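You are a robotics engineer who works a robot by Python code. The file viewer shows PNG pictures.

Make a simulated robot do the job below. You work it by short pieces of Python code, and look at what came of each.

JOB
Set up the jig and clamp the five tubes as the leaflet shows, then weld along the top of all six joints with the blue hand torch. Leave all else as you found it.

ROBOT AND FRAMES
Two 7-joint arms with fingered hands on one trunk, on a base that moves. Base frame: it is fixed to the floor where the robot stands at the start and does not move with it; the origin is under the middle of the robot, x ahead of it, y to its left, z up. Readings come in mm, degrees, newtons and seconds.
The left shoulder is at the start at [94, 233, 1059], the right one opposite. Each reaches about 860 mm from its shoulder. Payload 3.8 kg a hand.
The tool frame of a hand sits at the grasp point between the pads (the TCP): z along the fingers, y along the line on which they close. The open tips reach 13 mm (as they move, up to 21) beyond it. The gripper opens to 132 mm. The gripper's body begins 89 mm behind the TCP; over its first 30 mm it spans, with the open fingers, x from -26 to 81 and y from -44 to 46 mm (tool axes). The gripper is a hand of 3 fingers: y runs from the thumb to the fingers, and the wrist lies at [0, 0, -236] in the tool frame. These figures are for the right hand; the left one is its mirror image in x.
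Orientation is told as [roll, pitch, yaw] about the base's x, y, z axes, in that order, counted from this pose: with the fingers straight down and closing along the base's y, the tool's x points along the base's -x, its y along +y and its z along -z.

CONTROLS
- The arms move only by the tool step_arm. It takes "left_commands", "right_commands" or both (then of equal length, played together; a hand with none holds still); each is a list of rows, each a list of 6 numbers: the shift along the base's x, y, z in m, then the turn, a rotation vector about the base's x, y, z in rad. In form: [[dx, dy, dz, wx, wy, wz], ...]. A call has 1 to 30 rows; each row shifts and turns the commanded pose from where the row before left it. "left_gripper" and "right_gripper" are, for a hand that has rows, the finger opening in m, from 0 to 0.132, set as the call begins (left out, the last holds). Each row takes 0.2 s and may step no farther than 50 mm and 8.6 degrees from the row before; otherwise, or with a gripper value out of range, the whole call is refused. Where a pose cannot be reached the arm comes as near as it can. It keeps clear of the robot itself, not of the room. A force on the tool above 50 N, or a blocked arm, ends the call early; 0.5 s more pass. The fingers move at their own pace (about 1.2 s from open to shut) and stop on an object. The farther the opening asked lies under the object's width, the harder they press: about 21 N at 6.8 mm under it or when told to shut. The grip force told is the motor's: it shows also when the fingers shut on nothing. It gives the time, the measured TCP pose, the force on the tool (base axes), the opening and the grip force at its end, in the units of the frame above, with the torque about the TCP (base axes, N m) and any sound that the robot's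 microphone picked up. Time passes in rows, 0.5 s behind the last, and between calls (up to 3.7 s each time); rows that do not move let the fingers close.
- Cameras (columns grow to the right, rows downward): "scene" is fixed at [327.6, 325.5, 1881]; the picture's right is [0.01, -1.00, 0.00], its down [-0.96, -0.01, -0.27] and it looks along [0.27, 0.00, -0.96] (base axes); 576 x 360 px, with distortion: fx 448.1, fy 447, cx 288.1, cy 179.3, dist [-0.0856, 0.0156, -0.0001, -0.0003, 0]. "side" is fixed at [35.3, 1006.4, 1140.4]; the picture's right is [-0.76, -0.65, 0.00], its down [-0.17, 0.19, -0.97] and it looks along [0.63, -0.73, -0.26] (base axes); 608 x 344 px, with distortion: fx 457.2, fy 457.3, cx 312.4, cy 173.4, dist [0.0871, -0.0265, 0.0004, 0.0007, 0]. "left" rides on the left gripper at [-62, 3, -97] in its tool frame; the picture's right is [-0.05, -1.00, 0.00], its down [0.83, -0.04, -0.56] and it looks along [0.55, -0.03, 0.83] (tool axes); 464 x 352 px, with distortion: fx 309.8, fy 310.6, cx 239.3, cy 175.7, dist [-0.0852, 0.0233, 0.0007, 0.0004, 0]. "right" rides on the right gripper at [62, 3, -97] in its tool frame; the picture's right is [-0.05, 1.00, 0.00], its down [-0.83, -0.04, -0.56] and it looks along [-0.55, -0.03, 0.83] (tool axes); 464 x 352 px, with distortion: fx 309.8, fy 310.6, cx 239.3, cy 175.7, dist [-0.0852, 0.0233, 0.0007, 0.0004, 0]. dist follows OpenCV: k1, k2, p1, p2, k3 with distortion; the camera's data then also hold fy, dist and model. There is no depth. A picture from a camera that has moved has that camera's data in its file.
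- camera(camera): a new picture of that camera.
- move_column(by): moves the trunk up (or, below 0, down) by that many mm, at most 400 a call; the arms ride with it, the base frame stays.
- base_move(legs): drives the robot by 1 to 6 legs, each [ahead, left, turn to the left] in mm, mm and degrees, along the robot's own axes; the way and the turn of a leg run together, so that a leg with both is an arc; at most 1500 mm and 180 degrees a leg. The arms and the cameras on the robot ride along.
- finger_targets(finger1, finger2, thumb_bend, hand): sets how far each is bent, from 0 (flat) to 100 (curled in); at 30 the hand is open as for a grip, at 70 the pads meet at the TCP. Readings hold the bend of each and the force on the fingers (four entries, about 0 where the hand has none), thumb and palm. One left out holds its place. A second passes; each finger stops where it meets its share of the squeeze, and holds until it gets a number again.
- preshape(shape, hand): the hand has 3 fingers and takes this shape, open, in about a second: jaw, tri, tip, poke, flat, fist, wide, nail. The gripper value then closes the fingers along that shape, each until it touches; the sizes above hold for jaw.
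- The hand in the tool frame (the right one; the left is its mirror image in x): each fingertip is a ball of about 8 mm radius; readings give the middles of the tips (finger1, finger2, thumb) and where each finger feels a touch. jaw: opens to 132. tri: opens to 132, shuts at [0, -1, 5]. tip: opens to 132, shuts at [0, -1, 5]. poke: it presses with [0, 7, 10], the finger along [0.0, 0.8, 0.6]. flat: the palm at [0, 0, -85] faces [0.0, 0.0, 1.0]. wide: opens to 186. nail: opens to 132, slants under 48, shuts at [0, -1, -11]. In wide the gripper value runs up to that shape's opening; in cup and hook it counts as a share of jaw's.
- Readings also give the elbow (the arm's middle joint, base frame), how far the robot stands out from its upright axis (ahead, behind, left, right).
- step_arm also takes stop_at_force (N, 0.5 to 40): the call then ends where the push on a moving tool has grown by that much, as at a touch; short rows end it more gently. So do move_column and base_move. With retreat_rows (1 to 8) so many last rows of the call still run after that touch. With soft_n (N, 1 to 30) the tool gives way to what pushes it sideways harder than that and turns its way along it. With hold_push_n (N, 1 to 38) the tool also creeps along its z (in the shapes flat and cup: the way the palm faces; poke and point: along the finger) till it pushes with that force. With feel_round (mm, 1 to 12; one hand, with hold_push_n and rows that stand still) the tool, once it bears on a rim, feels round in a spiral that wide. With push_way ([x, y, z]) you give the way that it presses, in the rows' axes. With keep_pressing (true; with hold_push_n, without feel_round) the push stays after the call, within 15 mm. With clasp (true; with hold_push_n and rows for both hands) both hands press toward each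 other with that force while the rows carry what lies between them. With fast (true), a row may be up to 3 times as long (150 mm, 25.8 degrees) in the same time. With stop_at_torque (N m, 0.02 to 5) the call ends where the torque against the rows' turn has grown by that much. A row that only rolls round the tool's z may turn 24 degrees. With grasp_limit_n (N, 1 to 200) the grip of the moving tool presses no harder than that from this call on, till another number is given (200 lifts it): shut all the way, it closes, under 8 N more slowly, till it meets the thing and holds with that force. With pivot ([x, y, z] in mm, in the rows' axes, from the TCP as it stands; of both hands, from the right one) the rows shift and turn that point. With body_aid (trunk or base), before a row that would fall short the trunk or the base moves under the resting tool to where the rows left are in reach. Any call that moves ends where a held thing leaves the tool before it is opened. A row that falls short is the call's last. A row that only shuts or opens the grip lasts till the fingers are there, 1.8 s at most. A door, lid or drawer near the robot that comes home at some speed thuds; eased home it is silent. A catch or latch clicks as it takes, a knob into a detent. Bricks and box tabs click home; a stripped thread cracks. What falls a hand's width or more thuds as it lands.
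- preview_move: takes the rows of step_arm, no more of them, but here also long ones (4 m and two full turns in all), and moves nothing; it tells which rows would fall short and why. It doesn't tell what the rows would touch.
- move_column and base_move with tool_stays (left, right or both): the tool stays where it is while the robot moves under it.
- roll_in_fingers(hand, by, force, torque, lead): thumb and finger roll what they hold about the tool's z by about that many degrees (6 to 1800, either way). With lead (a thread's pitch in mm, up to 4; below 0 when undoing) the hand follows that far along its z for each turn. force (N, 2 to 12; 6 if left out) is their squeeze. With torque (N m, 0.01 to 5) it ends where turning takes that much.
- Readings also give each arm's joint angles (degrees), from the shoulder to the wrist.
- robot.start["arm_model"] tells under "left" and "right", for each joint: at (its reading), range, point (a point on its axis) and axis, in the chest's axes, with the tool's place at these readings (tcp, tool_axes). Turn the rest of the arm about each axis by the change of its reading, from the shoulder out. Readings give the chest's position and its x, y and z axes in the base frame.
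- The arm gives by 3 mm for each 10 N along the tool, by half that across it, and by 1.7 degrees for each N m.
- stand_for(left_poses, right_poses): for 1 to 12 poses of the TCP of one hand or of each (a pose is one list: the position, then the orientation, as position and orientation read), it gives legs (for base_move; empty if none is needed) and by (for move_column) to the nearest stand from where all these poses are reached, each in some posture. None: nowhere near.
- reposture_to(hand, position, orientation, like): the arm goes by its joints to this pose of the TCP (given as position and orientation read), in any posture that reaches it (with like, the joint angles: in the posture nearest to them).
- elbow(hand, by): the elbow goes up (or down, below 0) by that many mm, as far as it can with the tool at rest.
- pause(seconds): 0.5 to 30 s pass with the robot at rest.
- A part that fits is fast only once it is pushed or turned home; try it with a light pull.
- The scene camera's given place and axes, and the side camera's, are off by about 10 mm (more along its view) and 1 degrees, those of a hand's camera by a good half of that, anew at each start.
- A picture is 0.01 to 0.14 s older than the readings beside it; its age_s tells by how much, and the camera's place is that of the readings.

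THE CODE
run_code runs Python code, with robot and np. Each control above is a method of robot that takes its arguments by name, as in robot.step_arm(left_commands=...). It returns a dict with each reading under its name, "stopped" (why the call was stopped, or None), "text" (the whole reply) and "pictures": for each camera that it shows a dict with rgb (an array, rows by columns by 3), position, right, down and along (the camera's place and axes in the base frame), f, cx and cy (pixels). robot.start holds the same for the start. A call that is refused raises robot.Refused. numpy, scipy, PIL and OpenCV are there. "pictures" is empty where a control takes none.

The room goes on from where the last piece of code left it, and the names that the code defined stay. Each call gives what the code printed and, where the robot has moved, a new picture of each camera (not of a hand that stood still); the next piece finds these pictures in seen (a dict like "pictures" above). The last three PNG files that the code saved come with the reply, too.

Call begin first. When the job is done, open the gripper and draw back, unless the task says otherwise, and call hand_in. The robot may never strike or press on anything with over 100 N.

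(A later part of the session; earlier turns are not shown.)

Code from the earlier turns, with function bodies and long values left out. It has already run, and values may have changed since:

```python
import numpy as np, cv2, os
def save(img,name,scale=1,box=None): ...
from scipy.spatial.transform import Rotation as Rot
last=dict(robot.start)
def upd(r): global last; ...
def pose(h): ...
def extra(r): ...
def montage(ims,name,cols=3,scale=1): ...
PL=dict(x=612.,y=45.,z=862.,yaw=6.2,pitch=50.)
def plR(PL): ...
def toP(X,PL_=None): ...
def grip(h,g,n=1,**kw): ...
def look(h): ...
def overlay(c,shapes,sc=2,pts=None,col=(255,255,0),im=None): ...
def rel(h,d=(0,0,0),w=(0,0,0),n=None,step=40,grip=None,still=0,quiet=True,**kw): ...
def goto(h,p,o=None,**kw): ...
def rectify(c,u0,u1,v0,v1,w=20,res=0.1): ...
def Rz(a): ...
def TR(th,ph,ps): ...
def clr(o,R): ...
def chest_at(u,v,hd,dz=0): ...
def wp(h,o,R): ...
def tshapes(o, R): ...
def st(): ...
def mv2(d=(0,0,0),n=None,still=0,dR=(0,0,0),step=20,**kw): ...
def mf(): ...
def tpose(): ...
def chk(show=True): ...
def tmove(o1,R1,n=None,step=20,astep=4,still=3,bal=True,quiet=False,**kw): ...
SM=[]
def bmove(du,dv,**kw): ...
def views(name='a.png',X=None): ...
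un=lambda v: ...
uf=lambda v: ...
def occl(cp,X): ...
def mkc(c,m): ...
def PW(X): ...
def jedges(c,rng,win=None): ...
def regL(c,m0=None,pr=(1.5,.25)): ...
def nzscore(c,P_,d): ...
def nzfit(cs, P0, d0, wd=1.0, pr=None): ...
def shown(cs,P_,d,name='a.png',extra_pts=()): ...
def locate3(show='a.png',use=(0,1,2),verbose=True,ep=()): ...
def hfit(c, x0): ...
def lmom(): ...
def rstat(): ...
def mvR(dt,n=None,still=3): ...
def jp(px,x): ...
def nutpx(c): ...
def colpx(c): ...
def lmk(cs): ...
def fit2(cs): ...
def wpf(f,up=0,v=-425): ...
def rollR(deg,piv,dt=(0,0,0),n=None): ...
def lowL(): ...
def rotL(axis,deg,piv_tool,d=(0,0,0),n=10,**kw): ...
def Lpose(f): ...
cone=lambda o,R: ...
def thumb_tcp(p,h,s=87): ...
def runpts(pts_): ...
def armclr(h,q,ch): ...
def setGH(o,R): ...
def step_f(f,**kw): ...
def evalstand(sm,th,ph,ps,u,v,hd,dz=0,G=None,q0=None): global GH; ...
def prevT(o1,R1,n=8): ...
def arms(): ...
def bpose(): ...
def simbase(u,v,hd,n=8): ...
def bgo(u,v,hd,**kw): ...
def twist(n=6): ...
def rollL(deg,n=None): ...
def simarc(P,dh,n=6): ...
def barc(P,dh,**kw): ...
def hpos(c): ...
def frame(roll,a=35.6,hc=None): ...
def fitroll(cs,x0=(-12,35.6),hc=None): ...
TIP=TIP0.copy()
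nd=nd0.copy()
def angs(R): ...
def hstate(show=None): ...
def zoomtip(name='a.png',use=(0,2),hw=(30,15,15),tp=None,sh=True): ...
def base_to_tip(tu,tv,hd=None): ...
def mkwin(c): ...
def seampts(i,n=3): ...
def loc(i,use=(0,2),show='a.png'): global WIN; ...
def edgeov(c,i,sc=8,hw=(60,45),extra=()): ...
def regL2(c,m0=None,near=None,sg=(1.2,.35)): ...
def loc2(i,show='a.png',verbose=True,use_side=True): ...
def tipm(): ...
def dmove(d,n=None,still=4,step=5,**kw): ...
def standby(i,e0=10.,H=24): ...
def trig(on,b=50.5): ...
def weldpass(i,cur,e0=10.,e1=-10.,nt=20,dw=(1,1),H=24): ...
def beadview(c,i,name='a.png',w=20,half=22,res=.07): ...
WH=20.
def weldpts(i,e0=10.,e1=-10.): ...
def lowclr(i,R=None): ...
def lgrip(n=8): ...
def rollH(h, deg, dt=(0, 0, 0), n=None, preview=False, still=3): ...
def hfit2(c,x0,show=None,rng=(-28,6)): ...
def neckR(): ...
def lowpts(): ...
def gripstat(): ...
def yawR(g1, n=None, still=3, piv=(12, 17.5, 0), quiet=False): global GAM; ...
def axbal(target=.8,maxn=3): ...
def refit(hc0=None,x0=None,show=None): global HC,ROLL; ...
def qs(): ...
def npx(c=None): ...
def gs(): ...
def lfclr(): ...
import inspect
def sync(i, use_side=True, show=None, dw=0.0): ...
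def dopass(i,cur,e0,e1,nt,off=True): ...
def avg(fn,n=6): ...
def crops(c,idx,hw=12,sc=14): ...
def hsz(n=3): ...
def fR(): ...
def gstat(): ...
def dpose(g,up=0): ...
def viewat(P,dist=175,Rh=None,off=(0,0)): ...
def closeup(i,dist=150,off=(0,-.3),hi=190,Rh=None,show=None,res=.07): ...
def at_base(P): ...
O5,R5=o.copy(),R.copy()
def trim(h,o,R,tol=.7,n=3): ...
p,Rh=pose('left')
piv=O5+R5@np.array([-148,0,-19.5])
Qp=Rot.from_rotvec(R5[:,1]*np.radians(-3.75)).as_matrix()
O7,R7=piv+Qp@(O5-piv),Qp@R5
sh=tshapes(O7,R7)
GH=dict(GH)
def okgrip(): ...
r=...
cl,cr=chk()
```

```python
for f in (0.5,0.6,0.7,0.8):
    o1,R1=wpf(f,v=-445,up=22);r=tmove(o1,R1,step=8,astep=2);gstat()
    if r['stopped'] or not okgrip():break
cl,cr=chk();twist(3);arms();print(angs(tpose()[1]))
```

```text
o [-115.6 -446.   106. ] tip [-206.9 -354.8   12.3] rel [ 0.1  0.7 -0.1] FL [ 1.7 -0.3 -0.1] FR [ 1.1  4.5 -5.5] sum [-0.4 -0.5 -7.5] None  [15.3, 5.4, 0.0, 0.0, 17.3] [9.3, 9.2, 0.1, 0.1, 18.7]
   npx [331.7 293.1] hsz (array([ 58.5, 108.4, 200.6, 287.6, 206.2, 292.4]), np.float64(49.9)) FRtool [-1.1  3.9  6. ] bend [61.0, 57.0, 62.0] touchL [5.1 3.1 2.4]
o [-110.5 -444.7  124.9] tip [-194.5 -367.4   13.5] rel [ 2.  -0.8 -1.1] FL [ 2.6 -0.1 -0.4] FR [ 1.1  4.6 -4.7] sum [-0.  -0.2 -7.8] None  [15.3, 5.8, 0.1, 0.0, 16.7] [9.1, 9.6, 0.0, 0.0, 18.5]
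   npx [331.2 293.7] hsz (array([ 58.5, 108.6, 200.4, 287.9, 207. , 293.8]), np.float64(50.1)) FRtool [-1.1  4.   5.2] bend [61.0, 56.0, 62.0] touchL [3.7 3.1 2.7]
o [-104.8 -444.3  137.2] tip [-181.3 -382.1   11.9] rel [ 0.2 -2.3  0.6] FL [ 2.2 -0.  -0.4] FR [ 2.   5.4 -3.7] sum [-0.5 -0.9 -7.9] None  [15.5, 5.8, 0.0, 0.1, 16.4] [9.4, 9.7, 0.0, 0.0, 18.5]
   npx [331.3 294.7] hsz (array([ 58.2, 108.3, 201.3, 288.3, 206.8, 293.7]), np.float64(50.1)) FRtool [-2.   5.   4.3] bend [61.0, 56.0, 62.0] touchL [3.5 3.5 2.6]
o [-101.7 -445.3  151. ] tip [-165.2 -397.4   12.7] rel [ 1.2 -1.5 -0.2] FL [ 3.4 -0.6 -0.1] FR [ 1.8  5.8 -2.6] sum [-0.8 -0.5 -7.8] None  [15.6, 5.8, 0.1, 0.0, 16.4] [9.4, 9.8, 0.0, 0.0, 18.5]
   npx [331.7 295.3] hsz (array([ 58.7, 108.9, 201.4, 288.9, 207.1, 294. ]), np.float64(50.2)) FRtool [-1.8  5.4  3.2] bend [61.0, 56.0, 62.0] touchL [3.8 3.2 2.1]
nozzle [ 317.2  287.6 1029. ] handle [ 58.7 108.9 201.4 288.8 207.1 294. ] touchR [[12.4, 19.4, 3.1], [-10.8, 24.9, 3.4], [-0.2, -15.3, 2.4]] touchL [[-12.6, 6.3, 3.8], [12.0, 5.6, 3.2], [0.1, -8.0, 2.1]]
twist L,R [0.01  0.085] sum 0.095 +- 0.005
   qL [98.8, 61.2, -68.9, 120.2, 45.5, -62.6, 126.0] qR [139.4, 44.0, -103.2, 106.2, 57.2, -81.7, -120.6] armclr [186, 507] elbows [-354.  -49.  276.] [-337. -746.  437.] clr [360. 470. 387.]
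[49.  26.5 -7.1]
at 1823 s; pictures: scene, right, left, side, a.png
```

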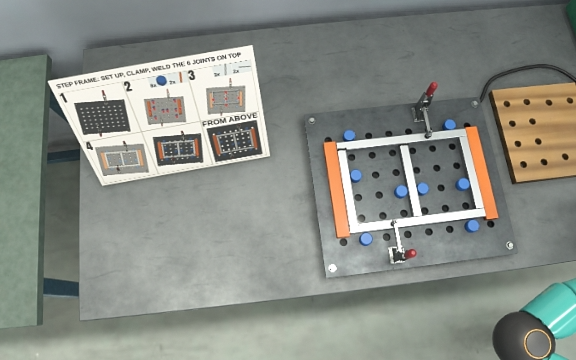

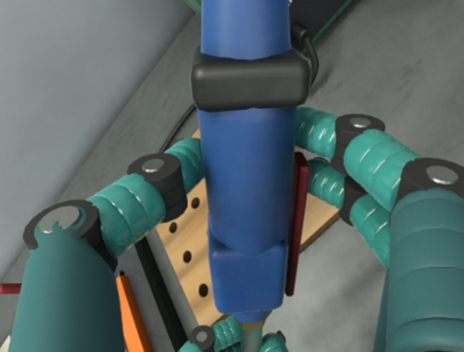

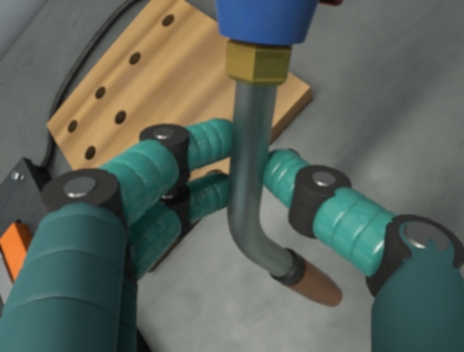

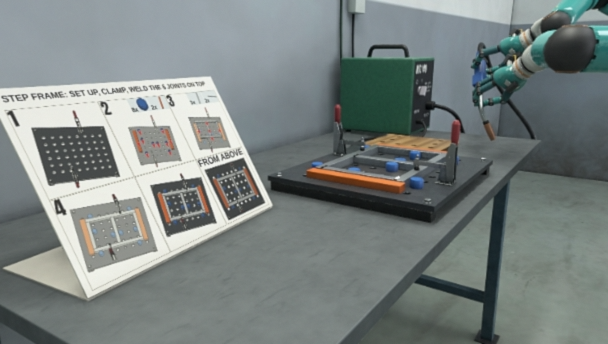

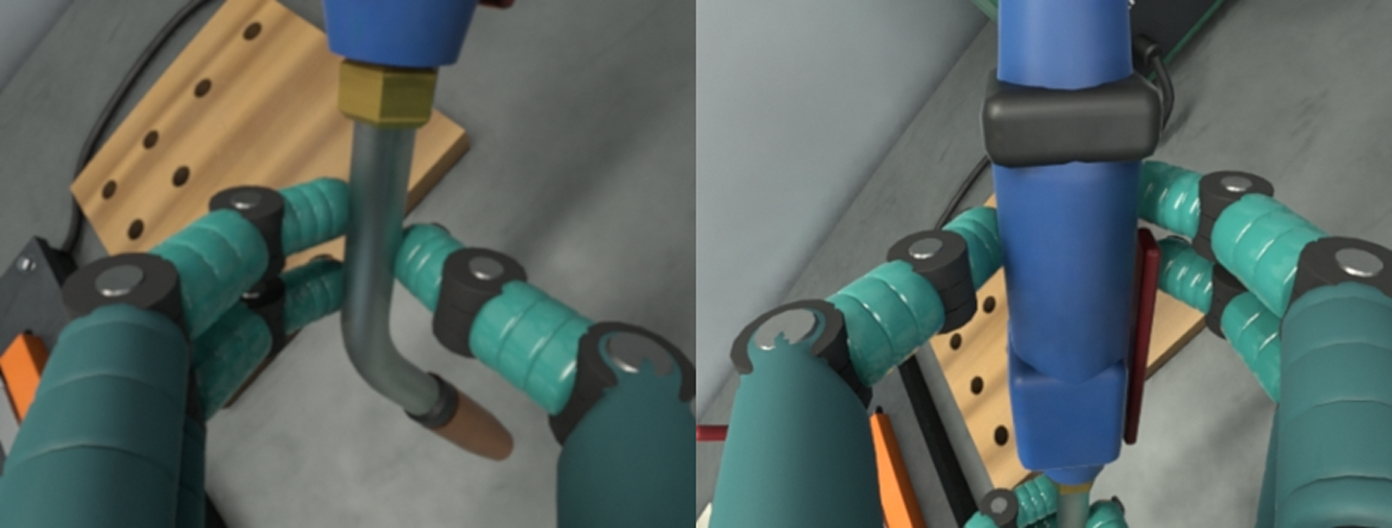

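```python
HC=np.array([1.5,-2.5]);x,e,n=fitroll([look('left')],(-18,35.5));print(x,e,hfit2(look('right'),HC,rng=(-28,12)))
ROLL=x;o,R=frame(*x);setGH(o,R);print(angs(R),o,tipm())
tmove(np.array([-85,-445,205.]),TR(53,23,-12),step=8,astep=1.5);gstat()
tmove(np.array([-75,-445,255.]),TR(56,18,-18),step=8,astep=1.5);gstat();arms();print(bpose(),(tpose()[1]@nd).round(3))
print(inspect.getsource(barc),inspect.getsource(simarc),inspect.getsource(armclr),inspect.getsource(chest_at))
def seamclr(i,dh,e=(-10,0,10)):
    # clearances at seam i if the whole robot is turned by dh and driven there with the arms as they are, then lowered
    o,R=tpose();b=bpose();Q=Rz(dh);tp0=o+R@TIP;res=[]
    for dv in e:
        tp=np.array([SM[i][0],SM[i][1]+dv,WH]);bb=tp-Q@(tp0-[b[0],b[1],0]);c,C=chest_at(bb[0],bb[1],b[2]+dh)
        c=c+[0,0,tp[2]-tp0[2]];R2=Q@R
        res.append([*clr(tp-R2@TIP,R2),*[armclr(h,last[h+'_joint angles'],(c,C))[0] for h in('left','right')]])
    return np.min(res,0).round(0),bb[:2].round(0)
for i in (5,2,1,4,3):
    for dh in(-20,-10,0,10,20): print(i,dh,*seamclr(i,dh))
```

```text
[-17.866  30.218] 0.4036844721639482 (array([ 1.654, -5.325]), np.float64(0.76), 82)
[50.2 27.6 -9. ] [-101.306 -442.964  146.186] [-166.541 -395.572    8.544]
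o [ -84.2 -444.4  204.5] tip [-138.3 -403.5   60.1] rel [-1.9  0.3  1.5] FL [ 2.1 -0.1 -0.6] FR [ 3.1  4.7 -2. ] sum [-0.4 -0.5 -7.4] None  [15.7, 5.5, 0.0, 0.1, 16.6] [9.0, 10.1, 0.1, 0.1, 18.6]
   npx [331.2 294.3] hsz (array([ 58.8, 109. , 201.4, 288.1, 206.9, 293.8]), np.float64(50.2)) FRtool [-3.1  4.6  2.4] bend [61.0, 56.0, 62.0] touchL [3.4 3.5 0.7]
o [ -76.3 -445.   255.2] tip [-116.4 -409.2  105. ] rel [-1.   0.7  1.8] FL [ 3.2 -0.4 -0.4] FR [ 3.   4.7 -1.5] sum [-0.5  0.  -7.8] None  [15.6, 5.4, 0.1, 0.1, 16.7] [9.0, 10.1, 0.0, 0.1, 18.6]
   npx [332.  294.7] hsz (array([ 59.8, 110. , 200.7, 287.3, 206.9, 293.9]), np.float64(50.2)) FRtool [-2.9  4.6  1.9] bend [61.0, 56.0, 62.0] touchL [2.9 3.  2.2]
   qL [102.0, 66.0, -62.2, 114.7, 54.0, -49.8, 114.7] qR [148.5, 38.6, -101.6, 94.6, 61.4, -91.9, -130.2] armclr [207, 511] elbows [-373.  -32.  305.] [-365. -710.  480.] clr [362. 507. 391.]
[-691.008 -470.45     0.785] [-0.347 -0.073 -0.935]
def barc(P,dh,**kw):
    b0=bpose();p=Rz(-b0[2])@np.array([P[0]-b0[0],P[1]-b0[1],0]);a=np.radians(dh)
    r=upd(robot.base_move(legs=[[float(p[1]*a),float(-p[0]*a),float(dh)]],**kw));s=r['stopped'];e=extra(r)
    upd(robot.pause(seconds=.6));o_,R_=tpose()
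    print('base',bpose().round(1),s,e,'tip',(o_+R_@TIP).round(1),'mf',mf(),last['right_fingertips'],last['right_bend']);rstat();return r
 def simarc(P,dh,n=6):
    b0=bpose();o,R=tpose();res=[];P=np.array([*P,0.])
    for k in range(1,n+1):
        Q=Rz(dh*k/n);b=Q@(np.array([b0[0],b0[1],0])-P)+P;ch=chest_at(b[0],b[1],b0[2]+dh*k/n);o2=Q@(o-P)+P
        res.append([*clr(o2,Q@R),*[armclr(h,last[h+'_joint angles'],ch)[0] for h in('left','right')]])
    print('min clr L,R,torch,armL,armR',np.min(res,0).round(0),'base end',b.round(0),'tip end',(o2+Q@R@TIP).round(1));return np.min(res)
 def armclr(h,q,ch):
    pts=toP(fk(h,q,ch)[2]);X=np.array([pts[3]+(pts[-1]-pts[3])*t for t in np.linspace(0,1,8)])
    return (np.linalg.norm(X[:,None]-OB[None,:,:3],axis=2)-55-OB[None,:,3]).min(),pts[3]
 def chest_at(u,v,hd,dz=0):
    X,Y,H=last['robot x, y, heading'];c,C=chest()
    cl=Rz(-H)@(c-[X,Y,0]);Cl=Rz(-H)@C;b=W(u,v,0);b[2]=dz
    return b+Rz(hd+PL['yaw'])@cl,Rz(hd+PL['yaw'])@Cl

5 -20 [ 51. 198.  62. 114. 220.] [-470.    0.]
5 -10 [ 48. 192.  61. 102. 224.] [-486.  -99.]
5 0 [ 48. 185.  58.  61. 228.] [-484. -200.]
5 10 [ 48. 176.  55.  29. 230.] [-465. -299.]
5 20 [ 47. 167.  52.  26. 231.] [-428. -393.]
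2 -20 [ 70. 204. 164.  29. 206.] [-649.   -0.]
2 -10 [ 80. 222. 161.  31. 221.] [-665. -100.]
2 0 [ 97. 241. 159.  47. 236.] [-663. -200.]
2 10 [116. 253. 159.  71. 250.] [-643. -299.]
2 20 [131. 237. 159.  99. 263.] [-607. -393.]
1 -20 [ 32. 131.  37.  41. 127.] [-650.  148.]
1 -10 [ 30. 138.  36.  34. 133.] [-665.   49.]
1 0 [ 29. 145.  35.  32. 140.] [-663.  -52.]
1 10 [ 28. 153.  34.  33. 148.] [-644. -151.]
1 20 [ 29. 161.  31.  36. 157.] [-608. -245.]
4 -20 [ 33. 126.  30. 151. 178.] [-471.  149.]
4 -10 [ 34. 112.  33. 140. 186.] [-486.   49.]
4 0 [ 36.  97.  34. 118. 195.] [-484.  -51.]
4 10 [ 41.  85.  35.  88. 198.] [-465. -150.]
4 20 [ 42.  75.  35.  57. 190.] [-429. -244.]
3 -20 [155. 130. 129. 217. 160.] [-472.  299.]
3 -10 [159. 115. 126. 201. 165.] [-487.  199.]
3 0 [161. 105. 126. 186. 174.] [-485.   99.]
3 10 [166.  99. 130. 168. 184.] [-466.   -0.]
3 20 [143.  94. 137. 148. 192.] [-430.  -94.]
at 1828 s; pictures: scene, right, left, side
```

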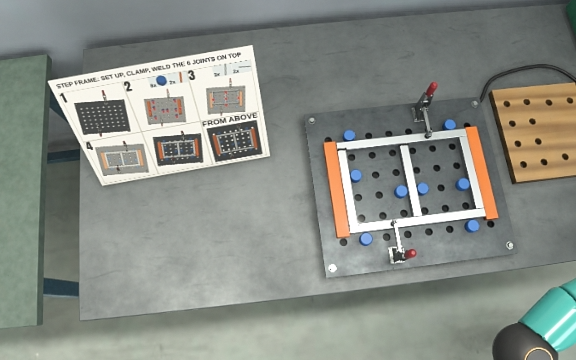

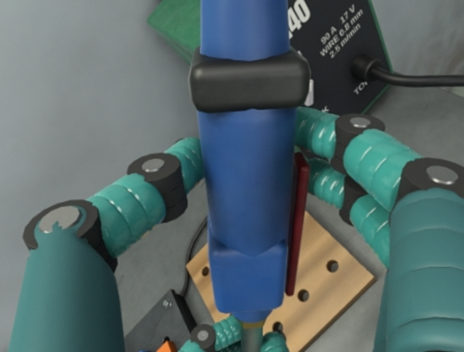

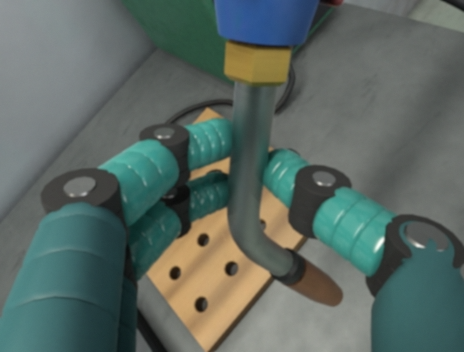

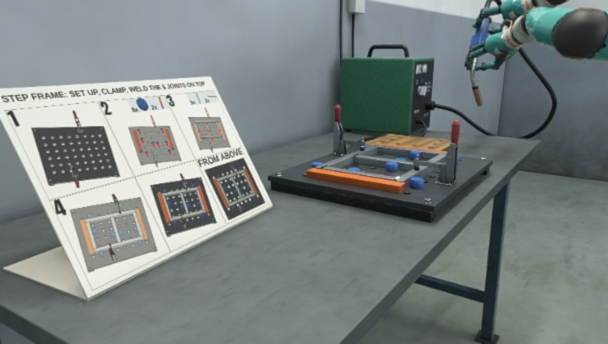

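```python
o,R=tpose();tmove(o+[25,0,0],R,step=8);
base_to_tip(-75,-149);gstat();print(lowclr(2))
tp,d=loc2(2);print(d.round(3),(tpose()[1]@nd).round(3))
```

```text
o [ -50.9 -444.8  255.3] tip [ -91.1 -409.8  105. ] rel [ 2.2  0.8 -0.4] FL [ 2.5 -0.3 -0.8] FR [ 3.   4.5 -1.4] sum [-0.1 -0.4 -7.2] None  [15.8, 5.3, 0.0, 0.0, 16.9] [9.2, 10.0, 0.1, 0.0, 18.7]
min clr L,R,torch,armL,armR [170. 307. 181. 123. 300.] tip end [ -75. -149.  105.]
base [-678.2 -209.9    0.8] None  tip [ -75.2 -149.7  104.9] FL [ 3.3  0.1 -0.3] FR [ 2.4  4.5 -1.6] sum [-0.6 -0.5 -7.5] [15.6, 5.2, 0.1, 0.1, 17.1] [9.0, 10.2, 0.0, 0.0, 18.8]
   npx [330.7 295. ] hsz (array([ 59.7, 109.8, 200.9, 288. , 206.8, 293.7]), np.float64(50.1)) FRtool [-2.3  4.3  2. ] bend [61.0, 56.0, 62.0] touchL [3.  2.9 1.6]
[ 95. 240. 158.  48. 236.]
wire [ -72.6 -149.   110.2] at model height [ -71.9 -149.   104.9] model [ -75.2 -149.7  104.9] dist 222.9 reg [ 0.9  0.4  2.4 -0.2 -0.2  0.4] 208 0.35 [(53, 0.61, 0.85), (21, 0.05, 0.26)]
[-0.334 -0.057 -0.941] [-0.347 -0.076 -0.935]
at 1833 s; pictures: scene, right, left, side, a.png
```

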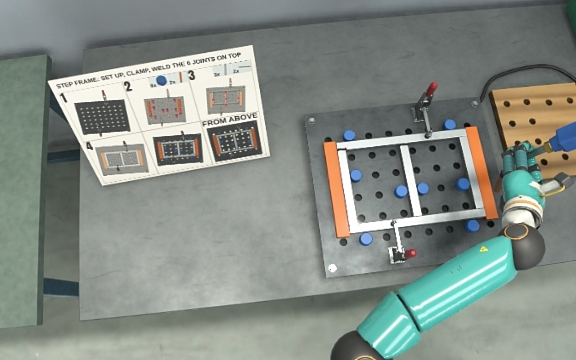

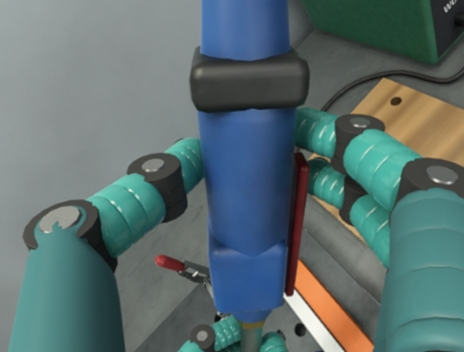

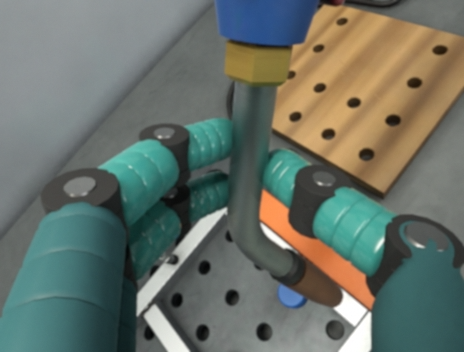

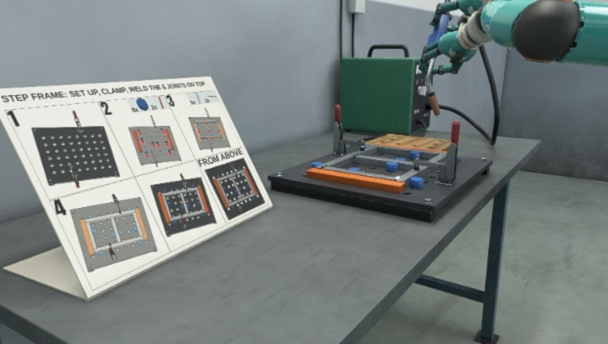

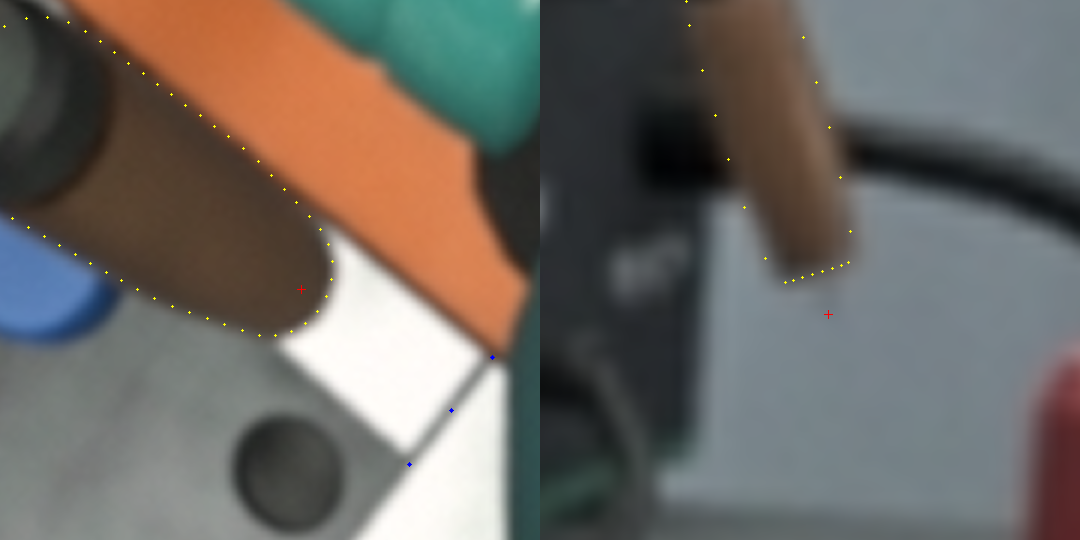

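```python
for a in(33,35,37):
    for rl in(-19,-17):
        o,R=frame(rl,a);print(a,rl,(o+R@TIP).round(1),(R@nd).round(3))
o,R=frame(-18.5,35.3);setGH(o+tp-(o+R@TIP),R)
a,b,up=weldpts(2,10,-8.5);dmove(a+up*35-tipm(),step=6,still=3)
for k in range(2): tp,d=loc2(2);print(d.round(3),(tpose()[1]@nd).round(3))
```

```text
33 -19 [ -71.7 -150.6  106.2] [-0.325 -0.074 -0.943]
33 -17 [ -74.  -149.9  107. ] [-0.347 -0.067 -0.936]
35 -19 [ -71.6 -151.9  107.8] [-0.325 -0.074 -0.943]
35 -17 [ -73.9 -151.1  108.5] [-0.347 -0.067 -0.936]
37 -19 [ -71.5 -153.1  109.4] [-0.325 -0.074 -0.943]
37 -17 [ -73.7 -152.4  110.1] [-0.347 -0.067 -0.936]
wire [ -82.8 -137.3   54.4] at model height [ -82.8 -137.3   54.7] model [ -81.1 -137.9   54.7] dist 223.7 reg [ 0.7  0.3  1.9 -0.2 -0.1  0.7] 114 0.34 [(47, -0.06, 0.59), (22, -0.06, 0.58)]
[-0.328 -0.051 -0.943] [-0.33  -0.073 -0.941]
wire [ -82.8 -137.3   54.4] at model height [ -82.8 -137.3   54.7] model [ -81.1 -137.9   54.7] dist 223.7 reg [ 0.7  0.2  1.9 -0.2 -0.1  0.7] 114 0.34 [(46, -0.04, 0.35), (21, -0.05, 0.52)]
[-0.327 -0.05  -0.944] [-0.33  -0.073 -0.941]
at 1835 s; pictures: scene, right, left, side, a.png
```

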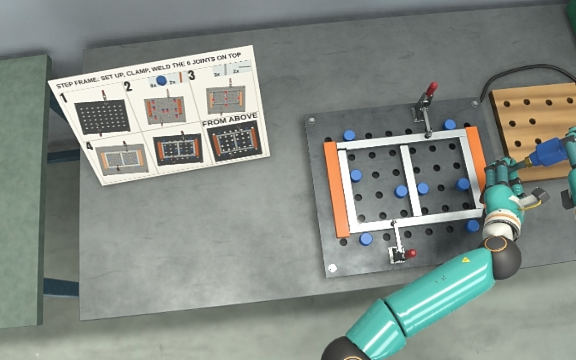

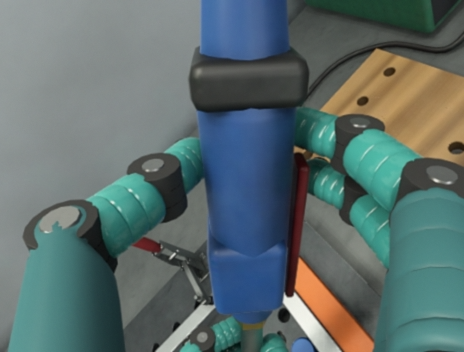

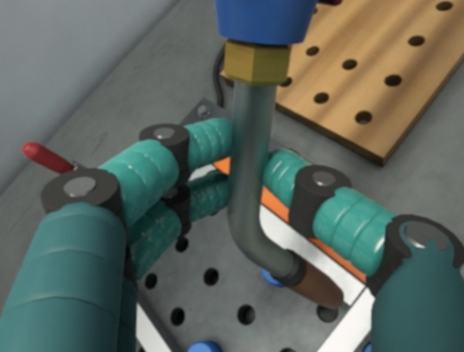

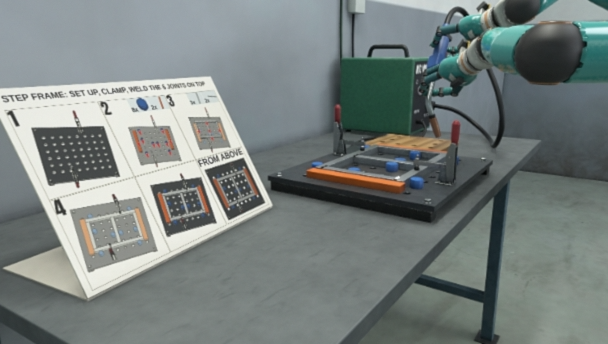

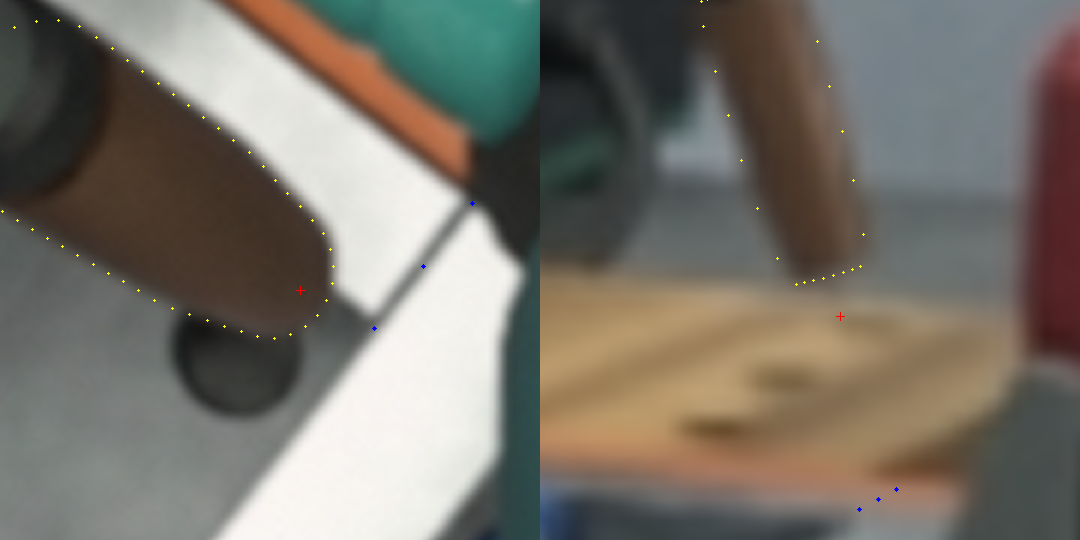

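```python
def locn(i,n=3,use_side=True,show='a.png'):
    T=[];Qs=[]
    for k in range(n):
        tp,d=loc2(i,show=show if k==n-1 else None,verbose=k==n-1,use_side=use_side);T.append(tp);Qs.append(loc2.tq)
    print('mean',np.mean(T,0).round(2),'sd',np.std(T,0).round(2),'at model height',np.mean(Qs,0).round(2),'d',d.round(3));return np.mean(T,0),np.mean(Qs,0)
o,R=tpose();setGH(o+[-1.7,.6,0],R)
standby(2,9.3);tp,tq=locn(2);rstat();print(weldpts(2,9.3,-8.5),lowclr(2))
```

```text
standby [ -83.1 -137.5   43.8]
wire [ -83.4 -138.7   44. ] at model height [ -83.4 -138.7   43.8] model [ -83.1 -137.5   43.8] dist 223.4 reg [ 0.1  0.2  2.3 -0.3 -0.2  0.6] 95 0.29 [(50, -0.09, 0.92), (19, -0.03, 0.32)]
mean [ -83.45 -138.63   43.99] sd [0.05 0.02 0.03] at model height [ -83.43 -138.63   43.81] d [-0.325 -0.052 -0.944]
FL [ 3.4  0.8 -0.7] FR [ 2.2  4.  -1.2] ML(tool) [ 0.03 -0.01  0.  ] ff [15.4, 5.1, 0.0, 0.0, 17.4] [9.3, 9.7, 0.0, 0.0, 18.8] gapL 11.0 touch [[12.0, 18.7, 4.2], [-10.7, 25.1, 3.8], [0.3, -15.1, 3.1]]
(array([ -87.602, -139.67 ,   20.   ]), array([ -87.602, -157.47 ,   20.   ]), array([0.17 , 0.037, 1.   ])) [ 92. 239. 159.  52. 234.]
at 1836 s; pictures: scene, right, left, side, a.png
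```

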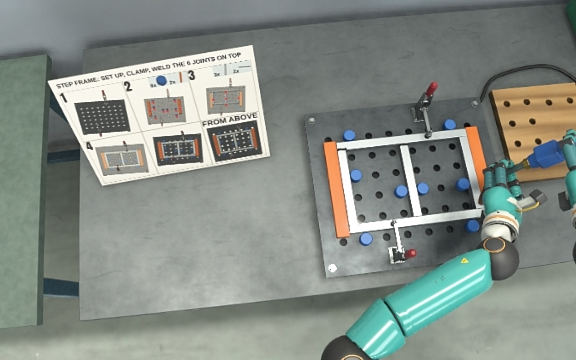

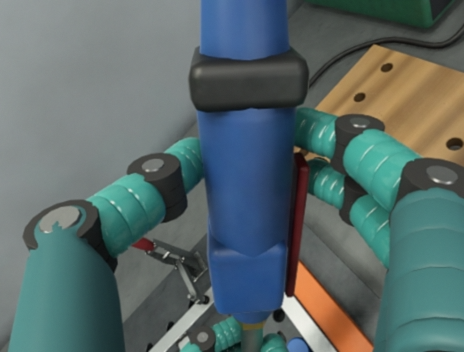

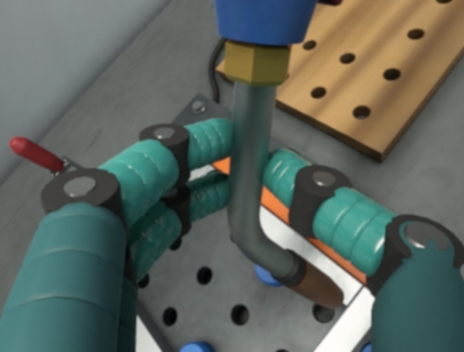

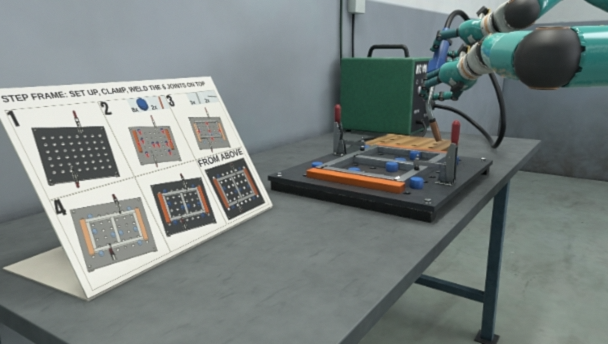

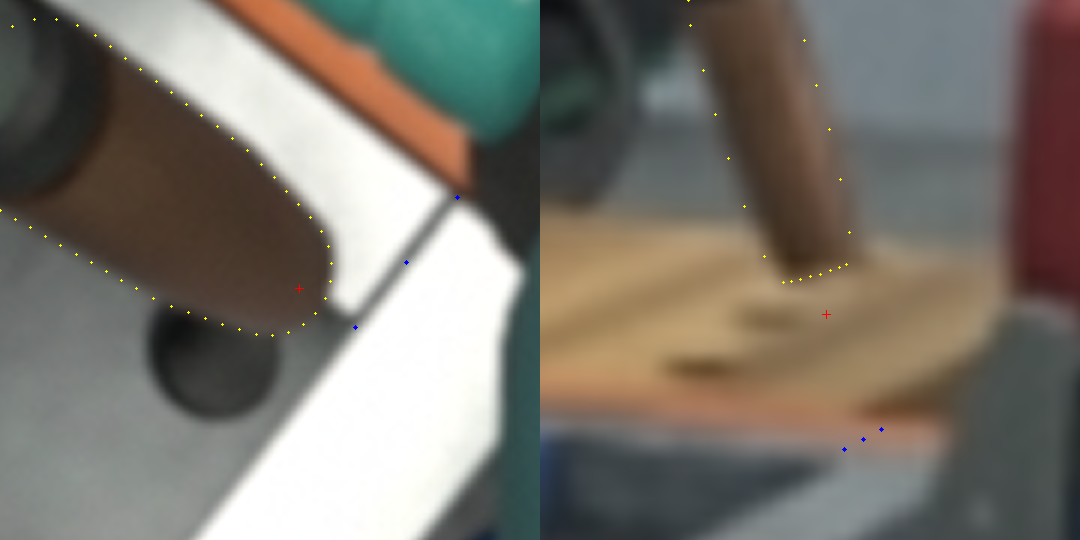

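```python
def seamline(c,i,vs=(-7,-3.5,0,3.5,7)):
    u0,v0=SM[i];res=.07;im=rectify(c,u0-4,u0+4,v0-12,v0+12,20,res).astype(float).mean(2);us=4-np.arange(im.shape[0])*res;out=[]
    for v in vs:
        k=int((12-v)/res);p=im[:,k-15:k+15].mean(1);side_=min(p[8:18].mean(),p[-18:-8].mean());w=np.clip(side_*.93-p,0,None)*(np.abs(us)<2.5)
        out.append((v,round(float((w*us).sum()/max(w.sum(),1e-6)),2),int(side_),int(p.min())))
    return out
print(seamline(loc2.cs[0],2));beadview(loc2.cs[0],2,'b.png');
```

```text
[(-7, 0.48, 254, 128), (-3.5, 0.4, 254, 129), (0, 0.42, 253, 131), (3.5, 0.34, 245, 134), (7, 0.36, 242, 134)]
at 1836 s; pictures: b.png
```

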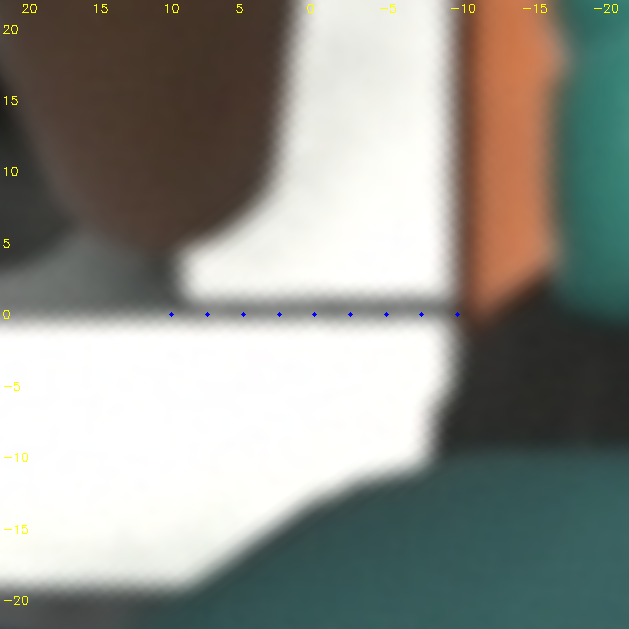

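```python
def wpass(i,cur,du=0.,h=1.2,e0=9.3,e1=-9.3,speed=4.9,dw=(1,1),H=26):
    o,R=tpose();d=R@nd;up=-(d+[0,0,-1]);up/=up[2];off=d/d[2]*h
    a=np.array([SM[i][0]+du,SM[i][1]+e0,20])+off;b=np.array([SM[i][0]+du,SM[i][1]+e1,20])+off
    nt=int(round(abs(e1-e0)/speed/.2));d0=a-np.array(cur)
    D=[d0*.55,d0*.45]+[np.zeros(3)]*dw[0]+[(b-a)/nt]*nt+[np.zeros(3)]*dw[1]+[up*H/2]*2
    assert len(D)<=30
    rows=[list(np.r_[plR(PL)@x/1000,0,0,0]) for x in D];t0=last['time_s'];m0=tipm()
    r=upd(robot.step_arm(left_commands=rows,right_commands=rows))
    print('pass',len(rows),'rows',round(r['time_s']-t0,1),'s',r['stopped'],extra(r),'end error',(tipm()-m0+cur-(b+up*H)).round(1),last['right_finger forces'][:5],npx())
    ims=[]
    for k in range(4):
        c=regL2(look('left'),near=np.array(SM[i]))[0];ims.append(beadview(c,i,None,half=18,res=.08))
        if k<3: upd(robot.pause(seconds=(1.5,2,3)[k]))
    montage(ims,'b.png',4);return r
r=wpass(2,tp,du=.4,e0=9.3,e1=-8.5)
```

```text
pass 24 rows 5.3 s None  end error [-0.9 -0.9  0.4] [15.4, 5.1, 0.0, 0.1, 17.5] [332.6 295.5]
at 1848 s; pictures: scene, right, left, side, b.png
```

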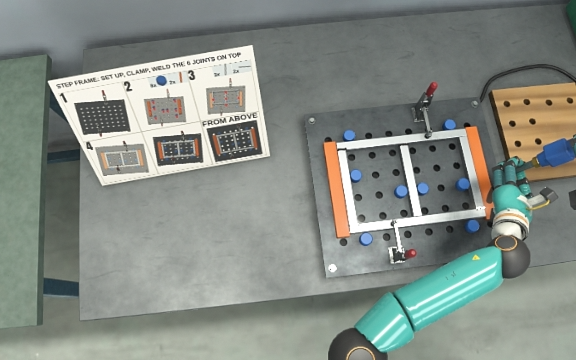

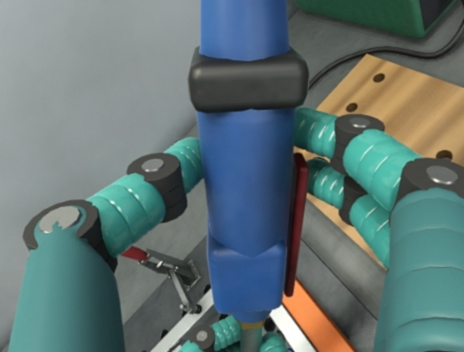

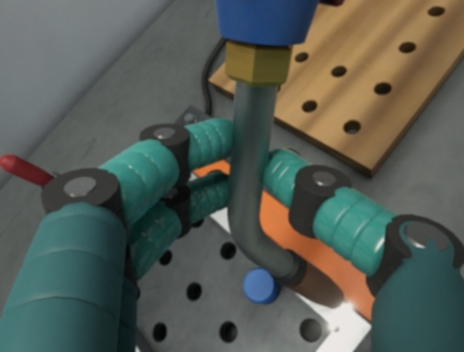

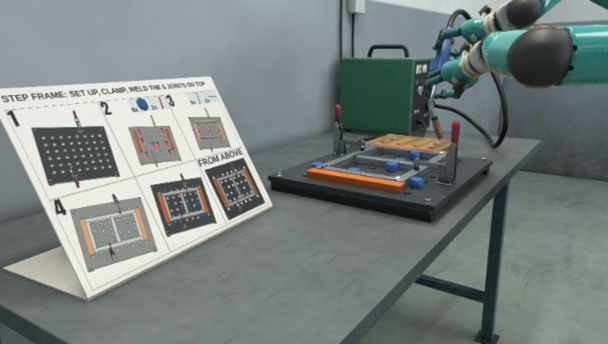

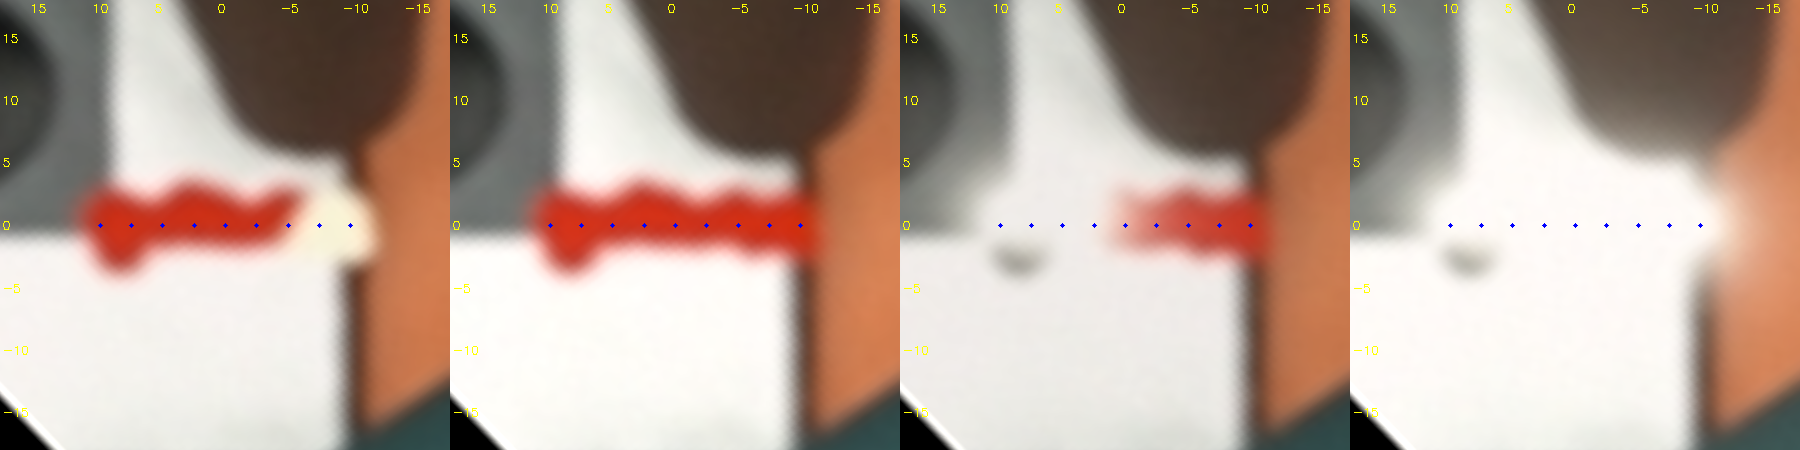

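```python
def hop(i,e0,w=72,H=24,use_side=True):
    o,R=tpose();t=tipm()
    if t[2]<w-3: tmove(o+[0,0,w-t[2]],R,step=7,quiet=True)
    a,b,up=weldpts(i,e0);P=a+up*(w-20)
    if base_to_tip(P[0],P[1]) is None: return
    gstat();print('low clearance',lowclr(i))
    tp,d=loc2(i,use_side=use_side);return tp
tp=hop(5,9.3)
```

```text
min clr L,R,torch,armL,armR [ 73. 220.  63.  80. 255.] tip end [ 100.1 -137.5   72. ]
base [-490.2 -193.5    0.6] None  tip [ 101.1 -138.3   72.5] FL [ 2.6 -0.  -0.4] FR [ 2.9  4.3 -0.9] sum [-0.9 -0.2 -7. ] [15.5, 5.2, 0.0, 0.0, 17.0] [9.2, 10.5, 0.0, 0.0, 18.7]
   npx [333.  296.7] hsz (array([ 59.7, 109.7, 200. , 286.7, 207. , 293.3]), np.float64(50.0)) FRtool [-2.9  4.2  1.4] bend [61.0, 57.0, 62.0] touchL [3.  2.7 2.3]
low clearance [ 45. 182.  58.  61. 225.]
wire [ 101.5 -138.6   71.7] at model height [ 101.4 -138.6   72.5] model [ 101.1 -138.3   72.5] dist 223.5 reg [ 0.6  0.3  1.7 -0.  -0.3  0.2] 41 0.08 [(53, -0.09, 0.3), None]
at 1852 s; pictures: scene, right, left, side, a.png
```

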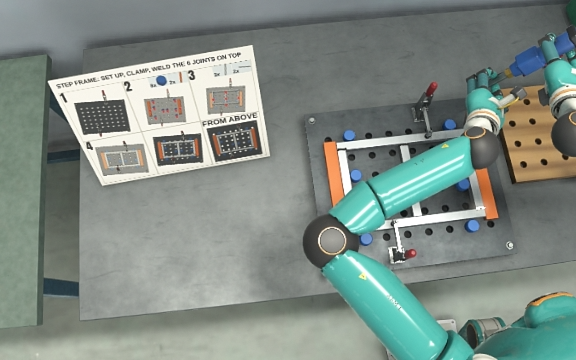

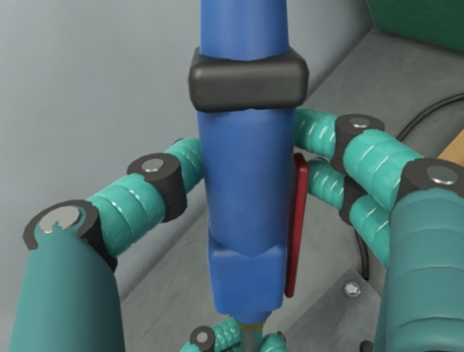

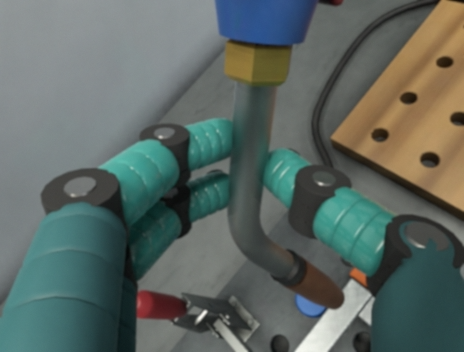

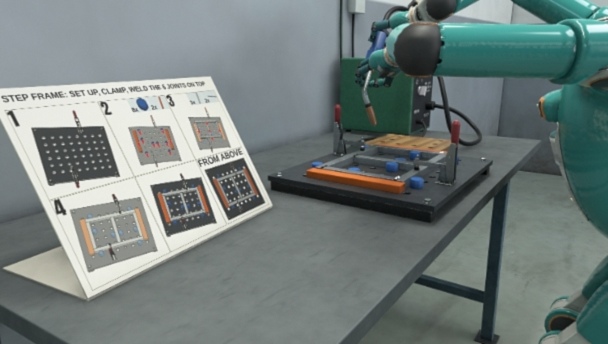

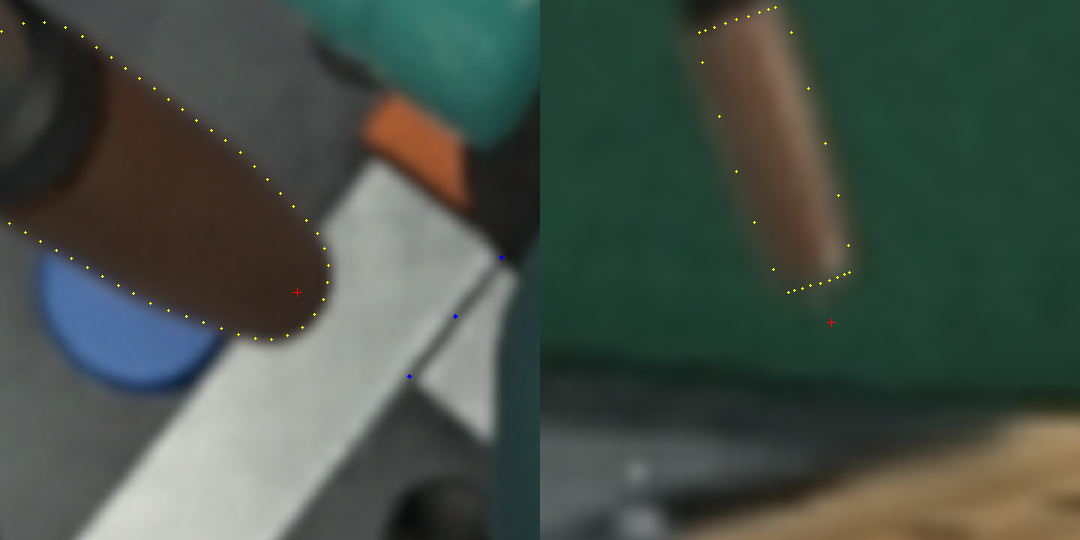

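```python
standby(5,9.3);tp,tq=locn(5);rstat();print(lowclr(5))
print(seamline(loc2.cs[0],5));beadview(loc2.cs[0],5,'b.png');
```

```text
standby [  97.  -137.5   44. ]
wire [  96.3 -138.2   43.6] at model height [  96.2 -138.2   44. ] model [  97.  -137.5   44. ] dist 224.1 reg [-0.2 -0.6  2.3 -0.1 -0.2  0.2] 47 0.1 [(54, -0.12, 0.27), (3, -0.27, 0.72)]
mean [  96.3  -138.23   43.72] sd [0.06 0.07 0.07] at model height [  96.26 -138.24   44.01] d [-0.341 -0.05  -0.939]
FL [ 1.9  0.9 -0.8] FR [ 4.3  3.5 -1.3] ML(tool) [0.05 0.02 0.02] ff [15.5, 5.0, 0.0, 0.0, 17.5] [8.9, 10.5, 0.0, 0.0, 18.9] gapL 11.0 touch [[12.6, 18.5, 3.9], [-10.8, 25.0, 4.1], [-0.7, -14.7, 2.9]]
[ 45. 183.  58.  65. 225.]
[(-7, -0.13, 124, 91), (-3.5, -0.2, 125, 83), (0, -0.13, 127, 83), (3.5, -0.28, 118, 81), (7, -0.21, 126, 83)]
at 1854 s; pictures: scene, right, left, side, a.png, b.png
```

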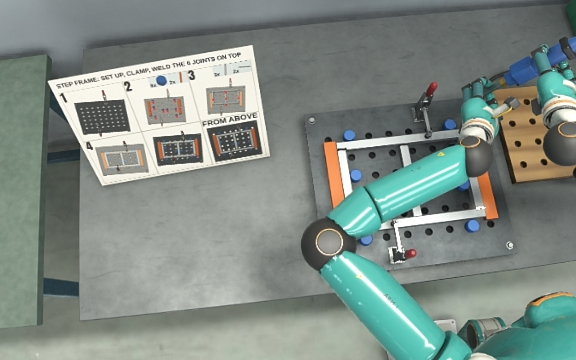

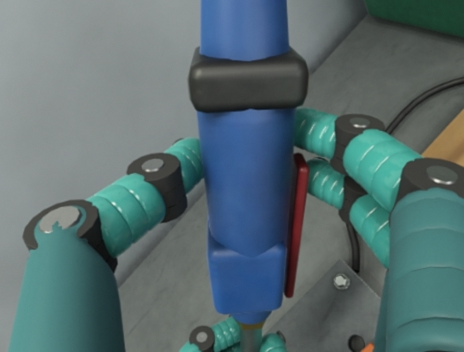

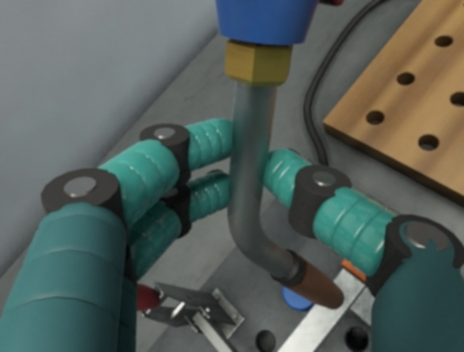

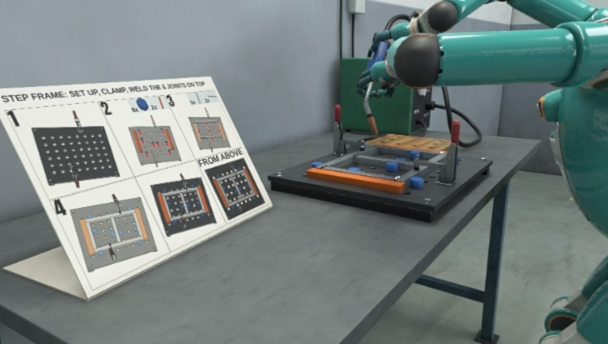

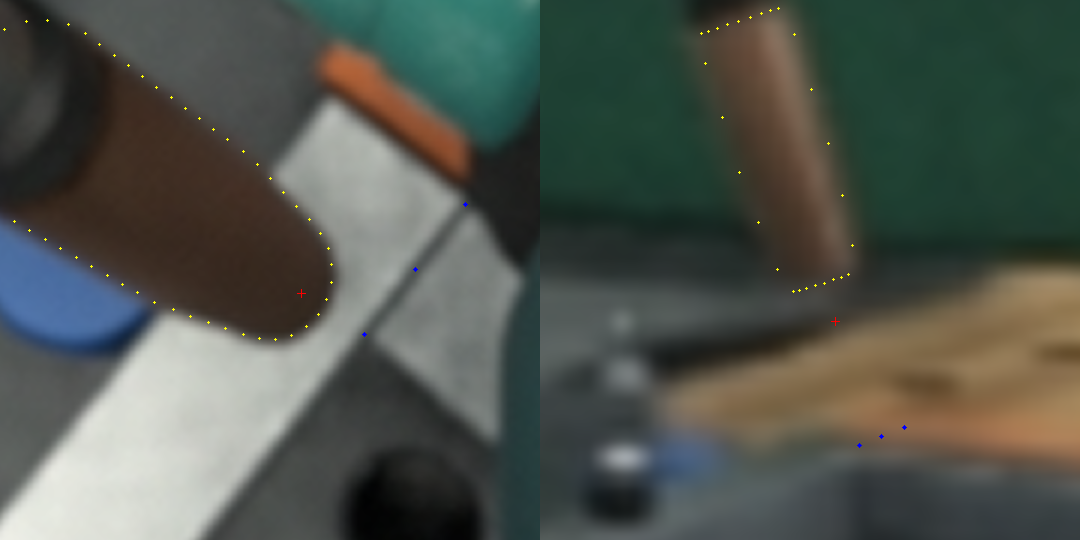

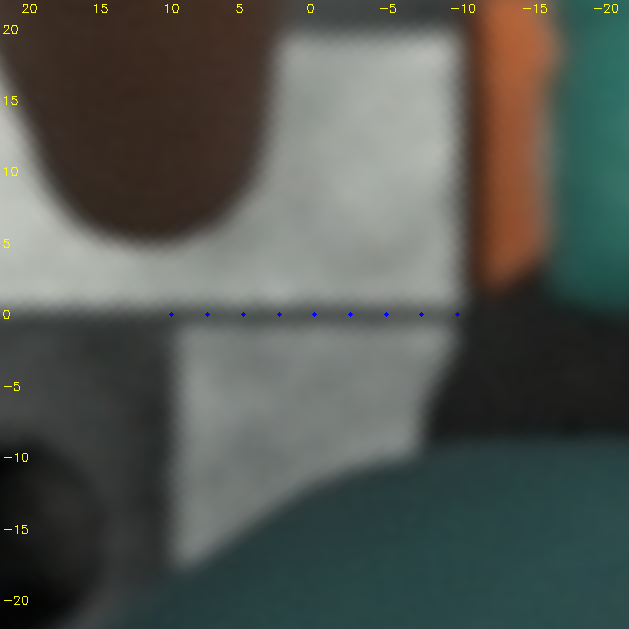

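```python
r=wpass(5,tq,du=-.1,e0=9.0,e1=-8.7)
```

```text
pass 24 rows 5.3 s None  end error [-0.1 -1.1 -0. ] [15.5, 5.2, 0.0, 0.0, 17.5] [333.7 297.1]
at 1866 s; pictures: scene, right, left, side, b.png
```

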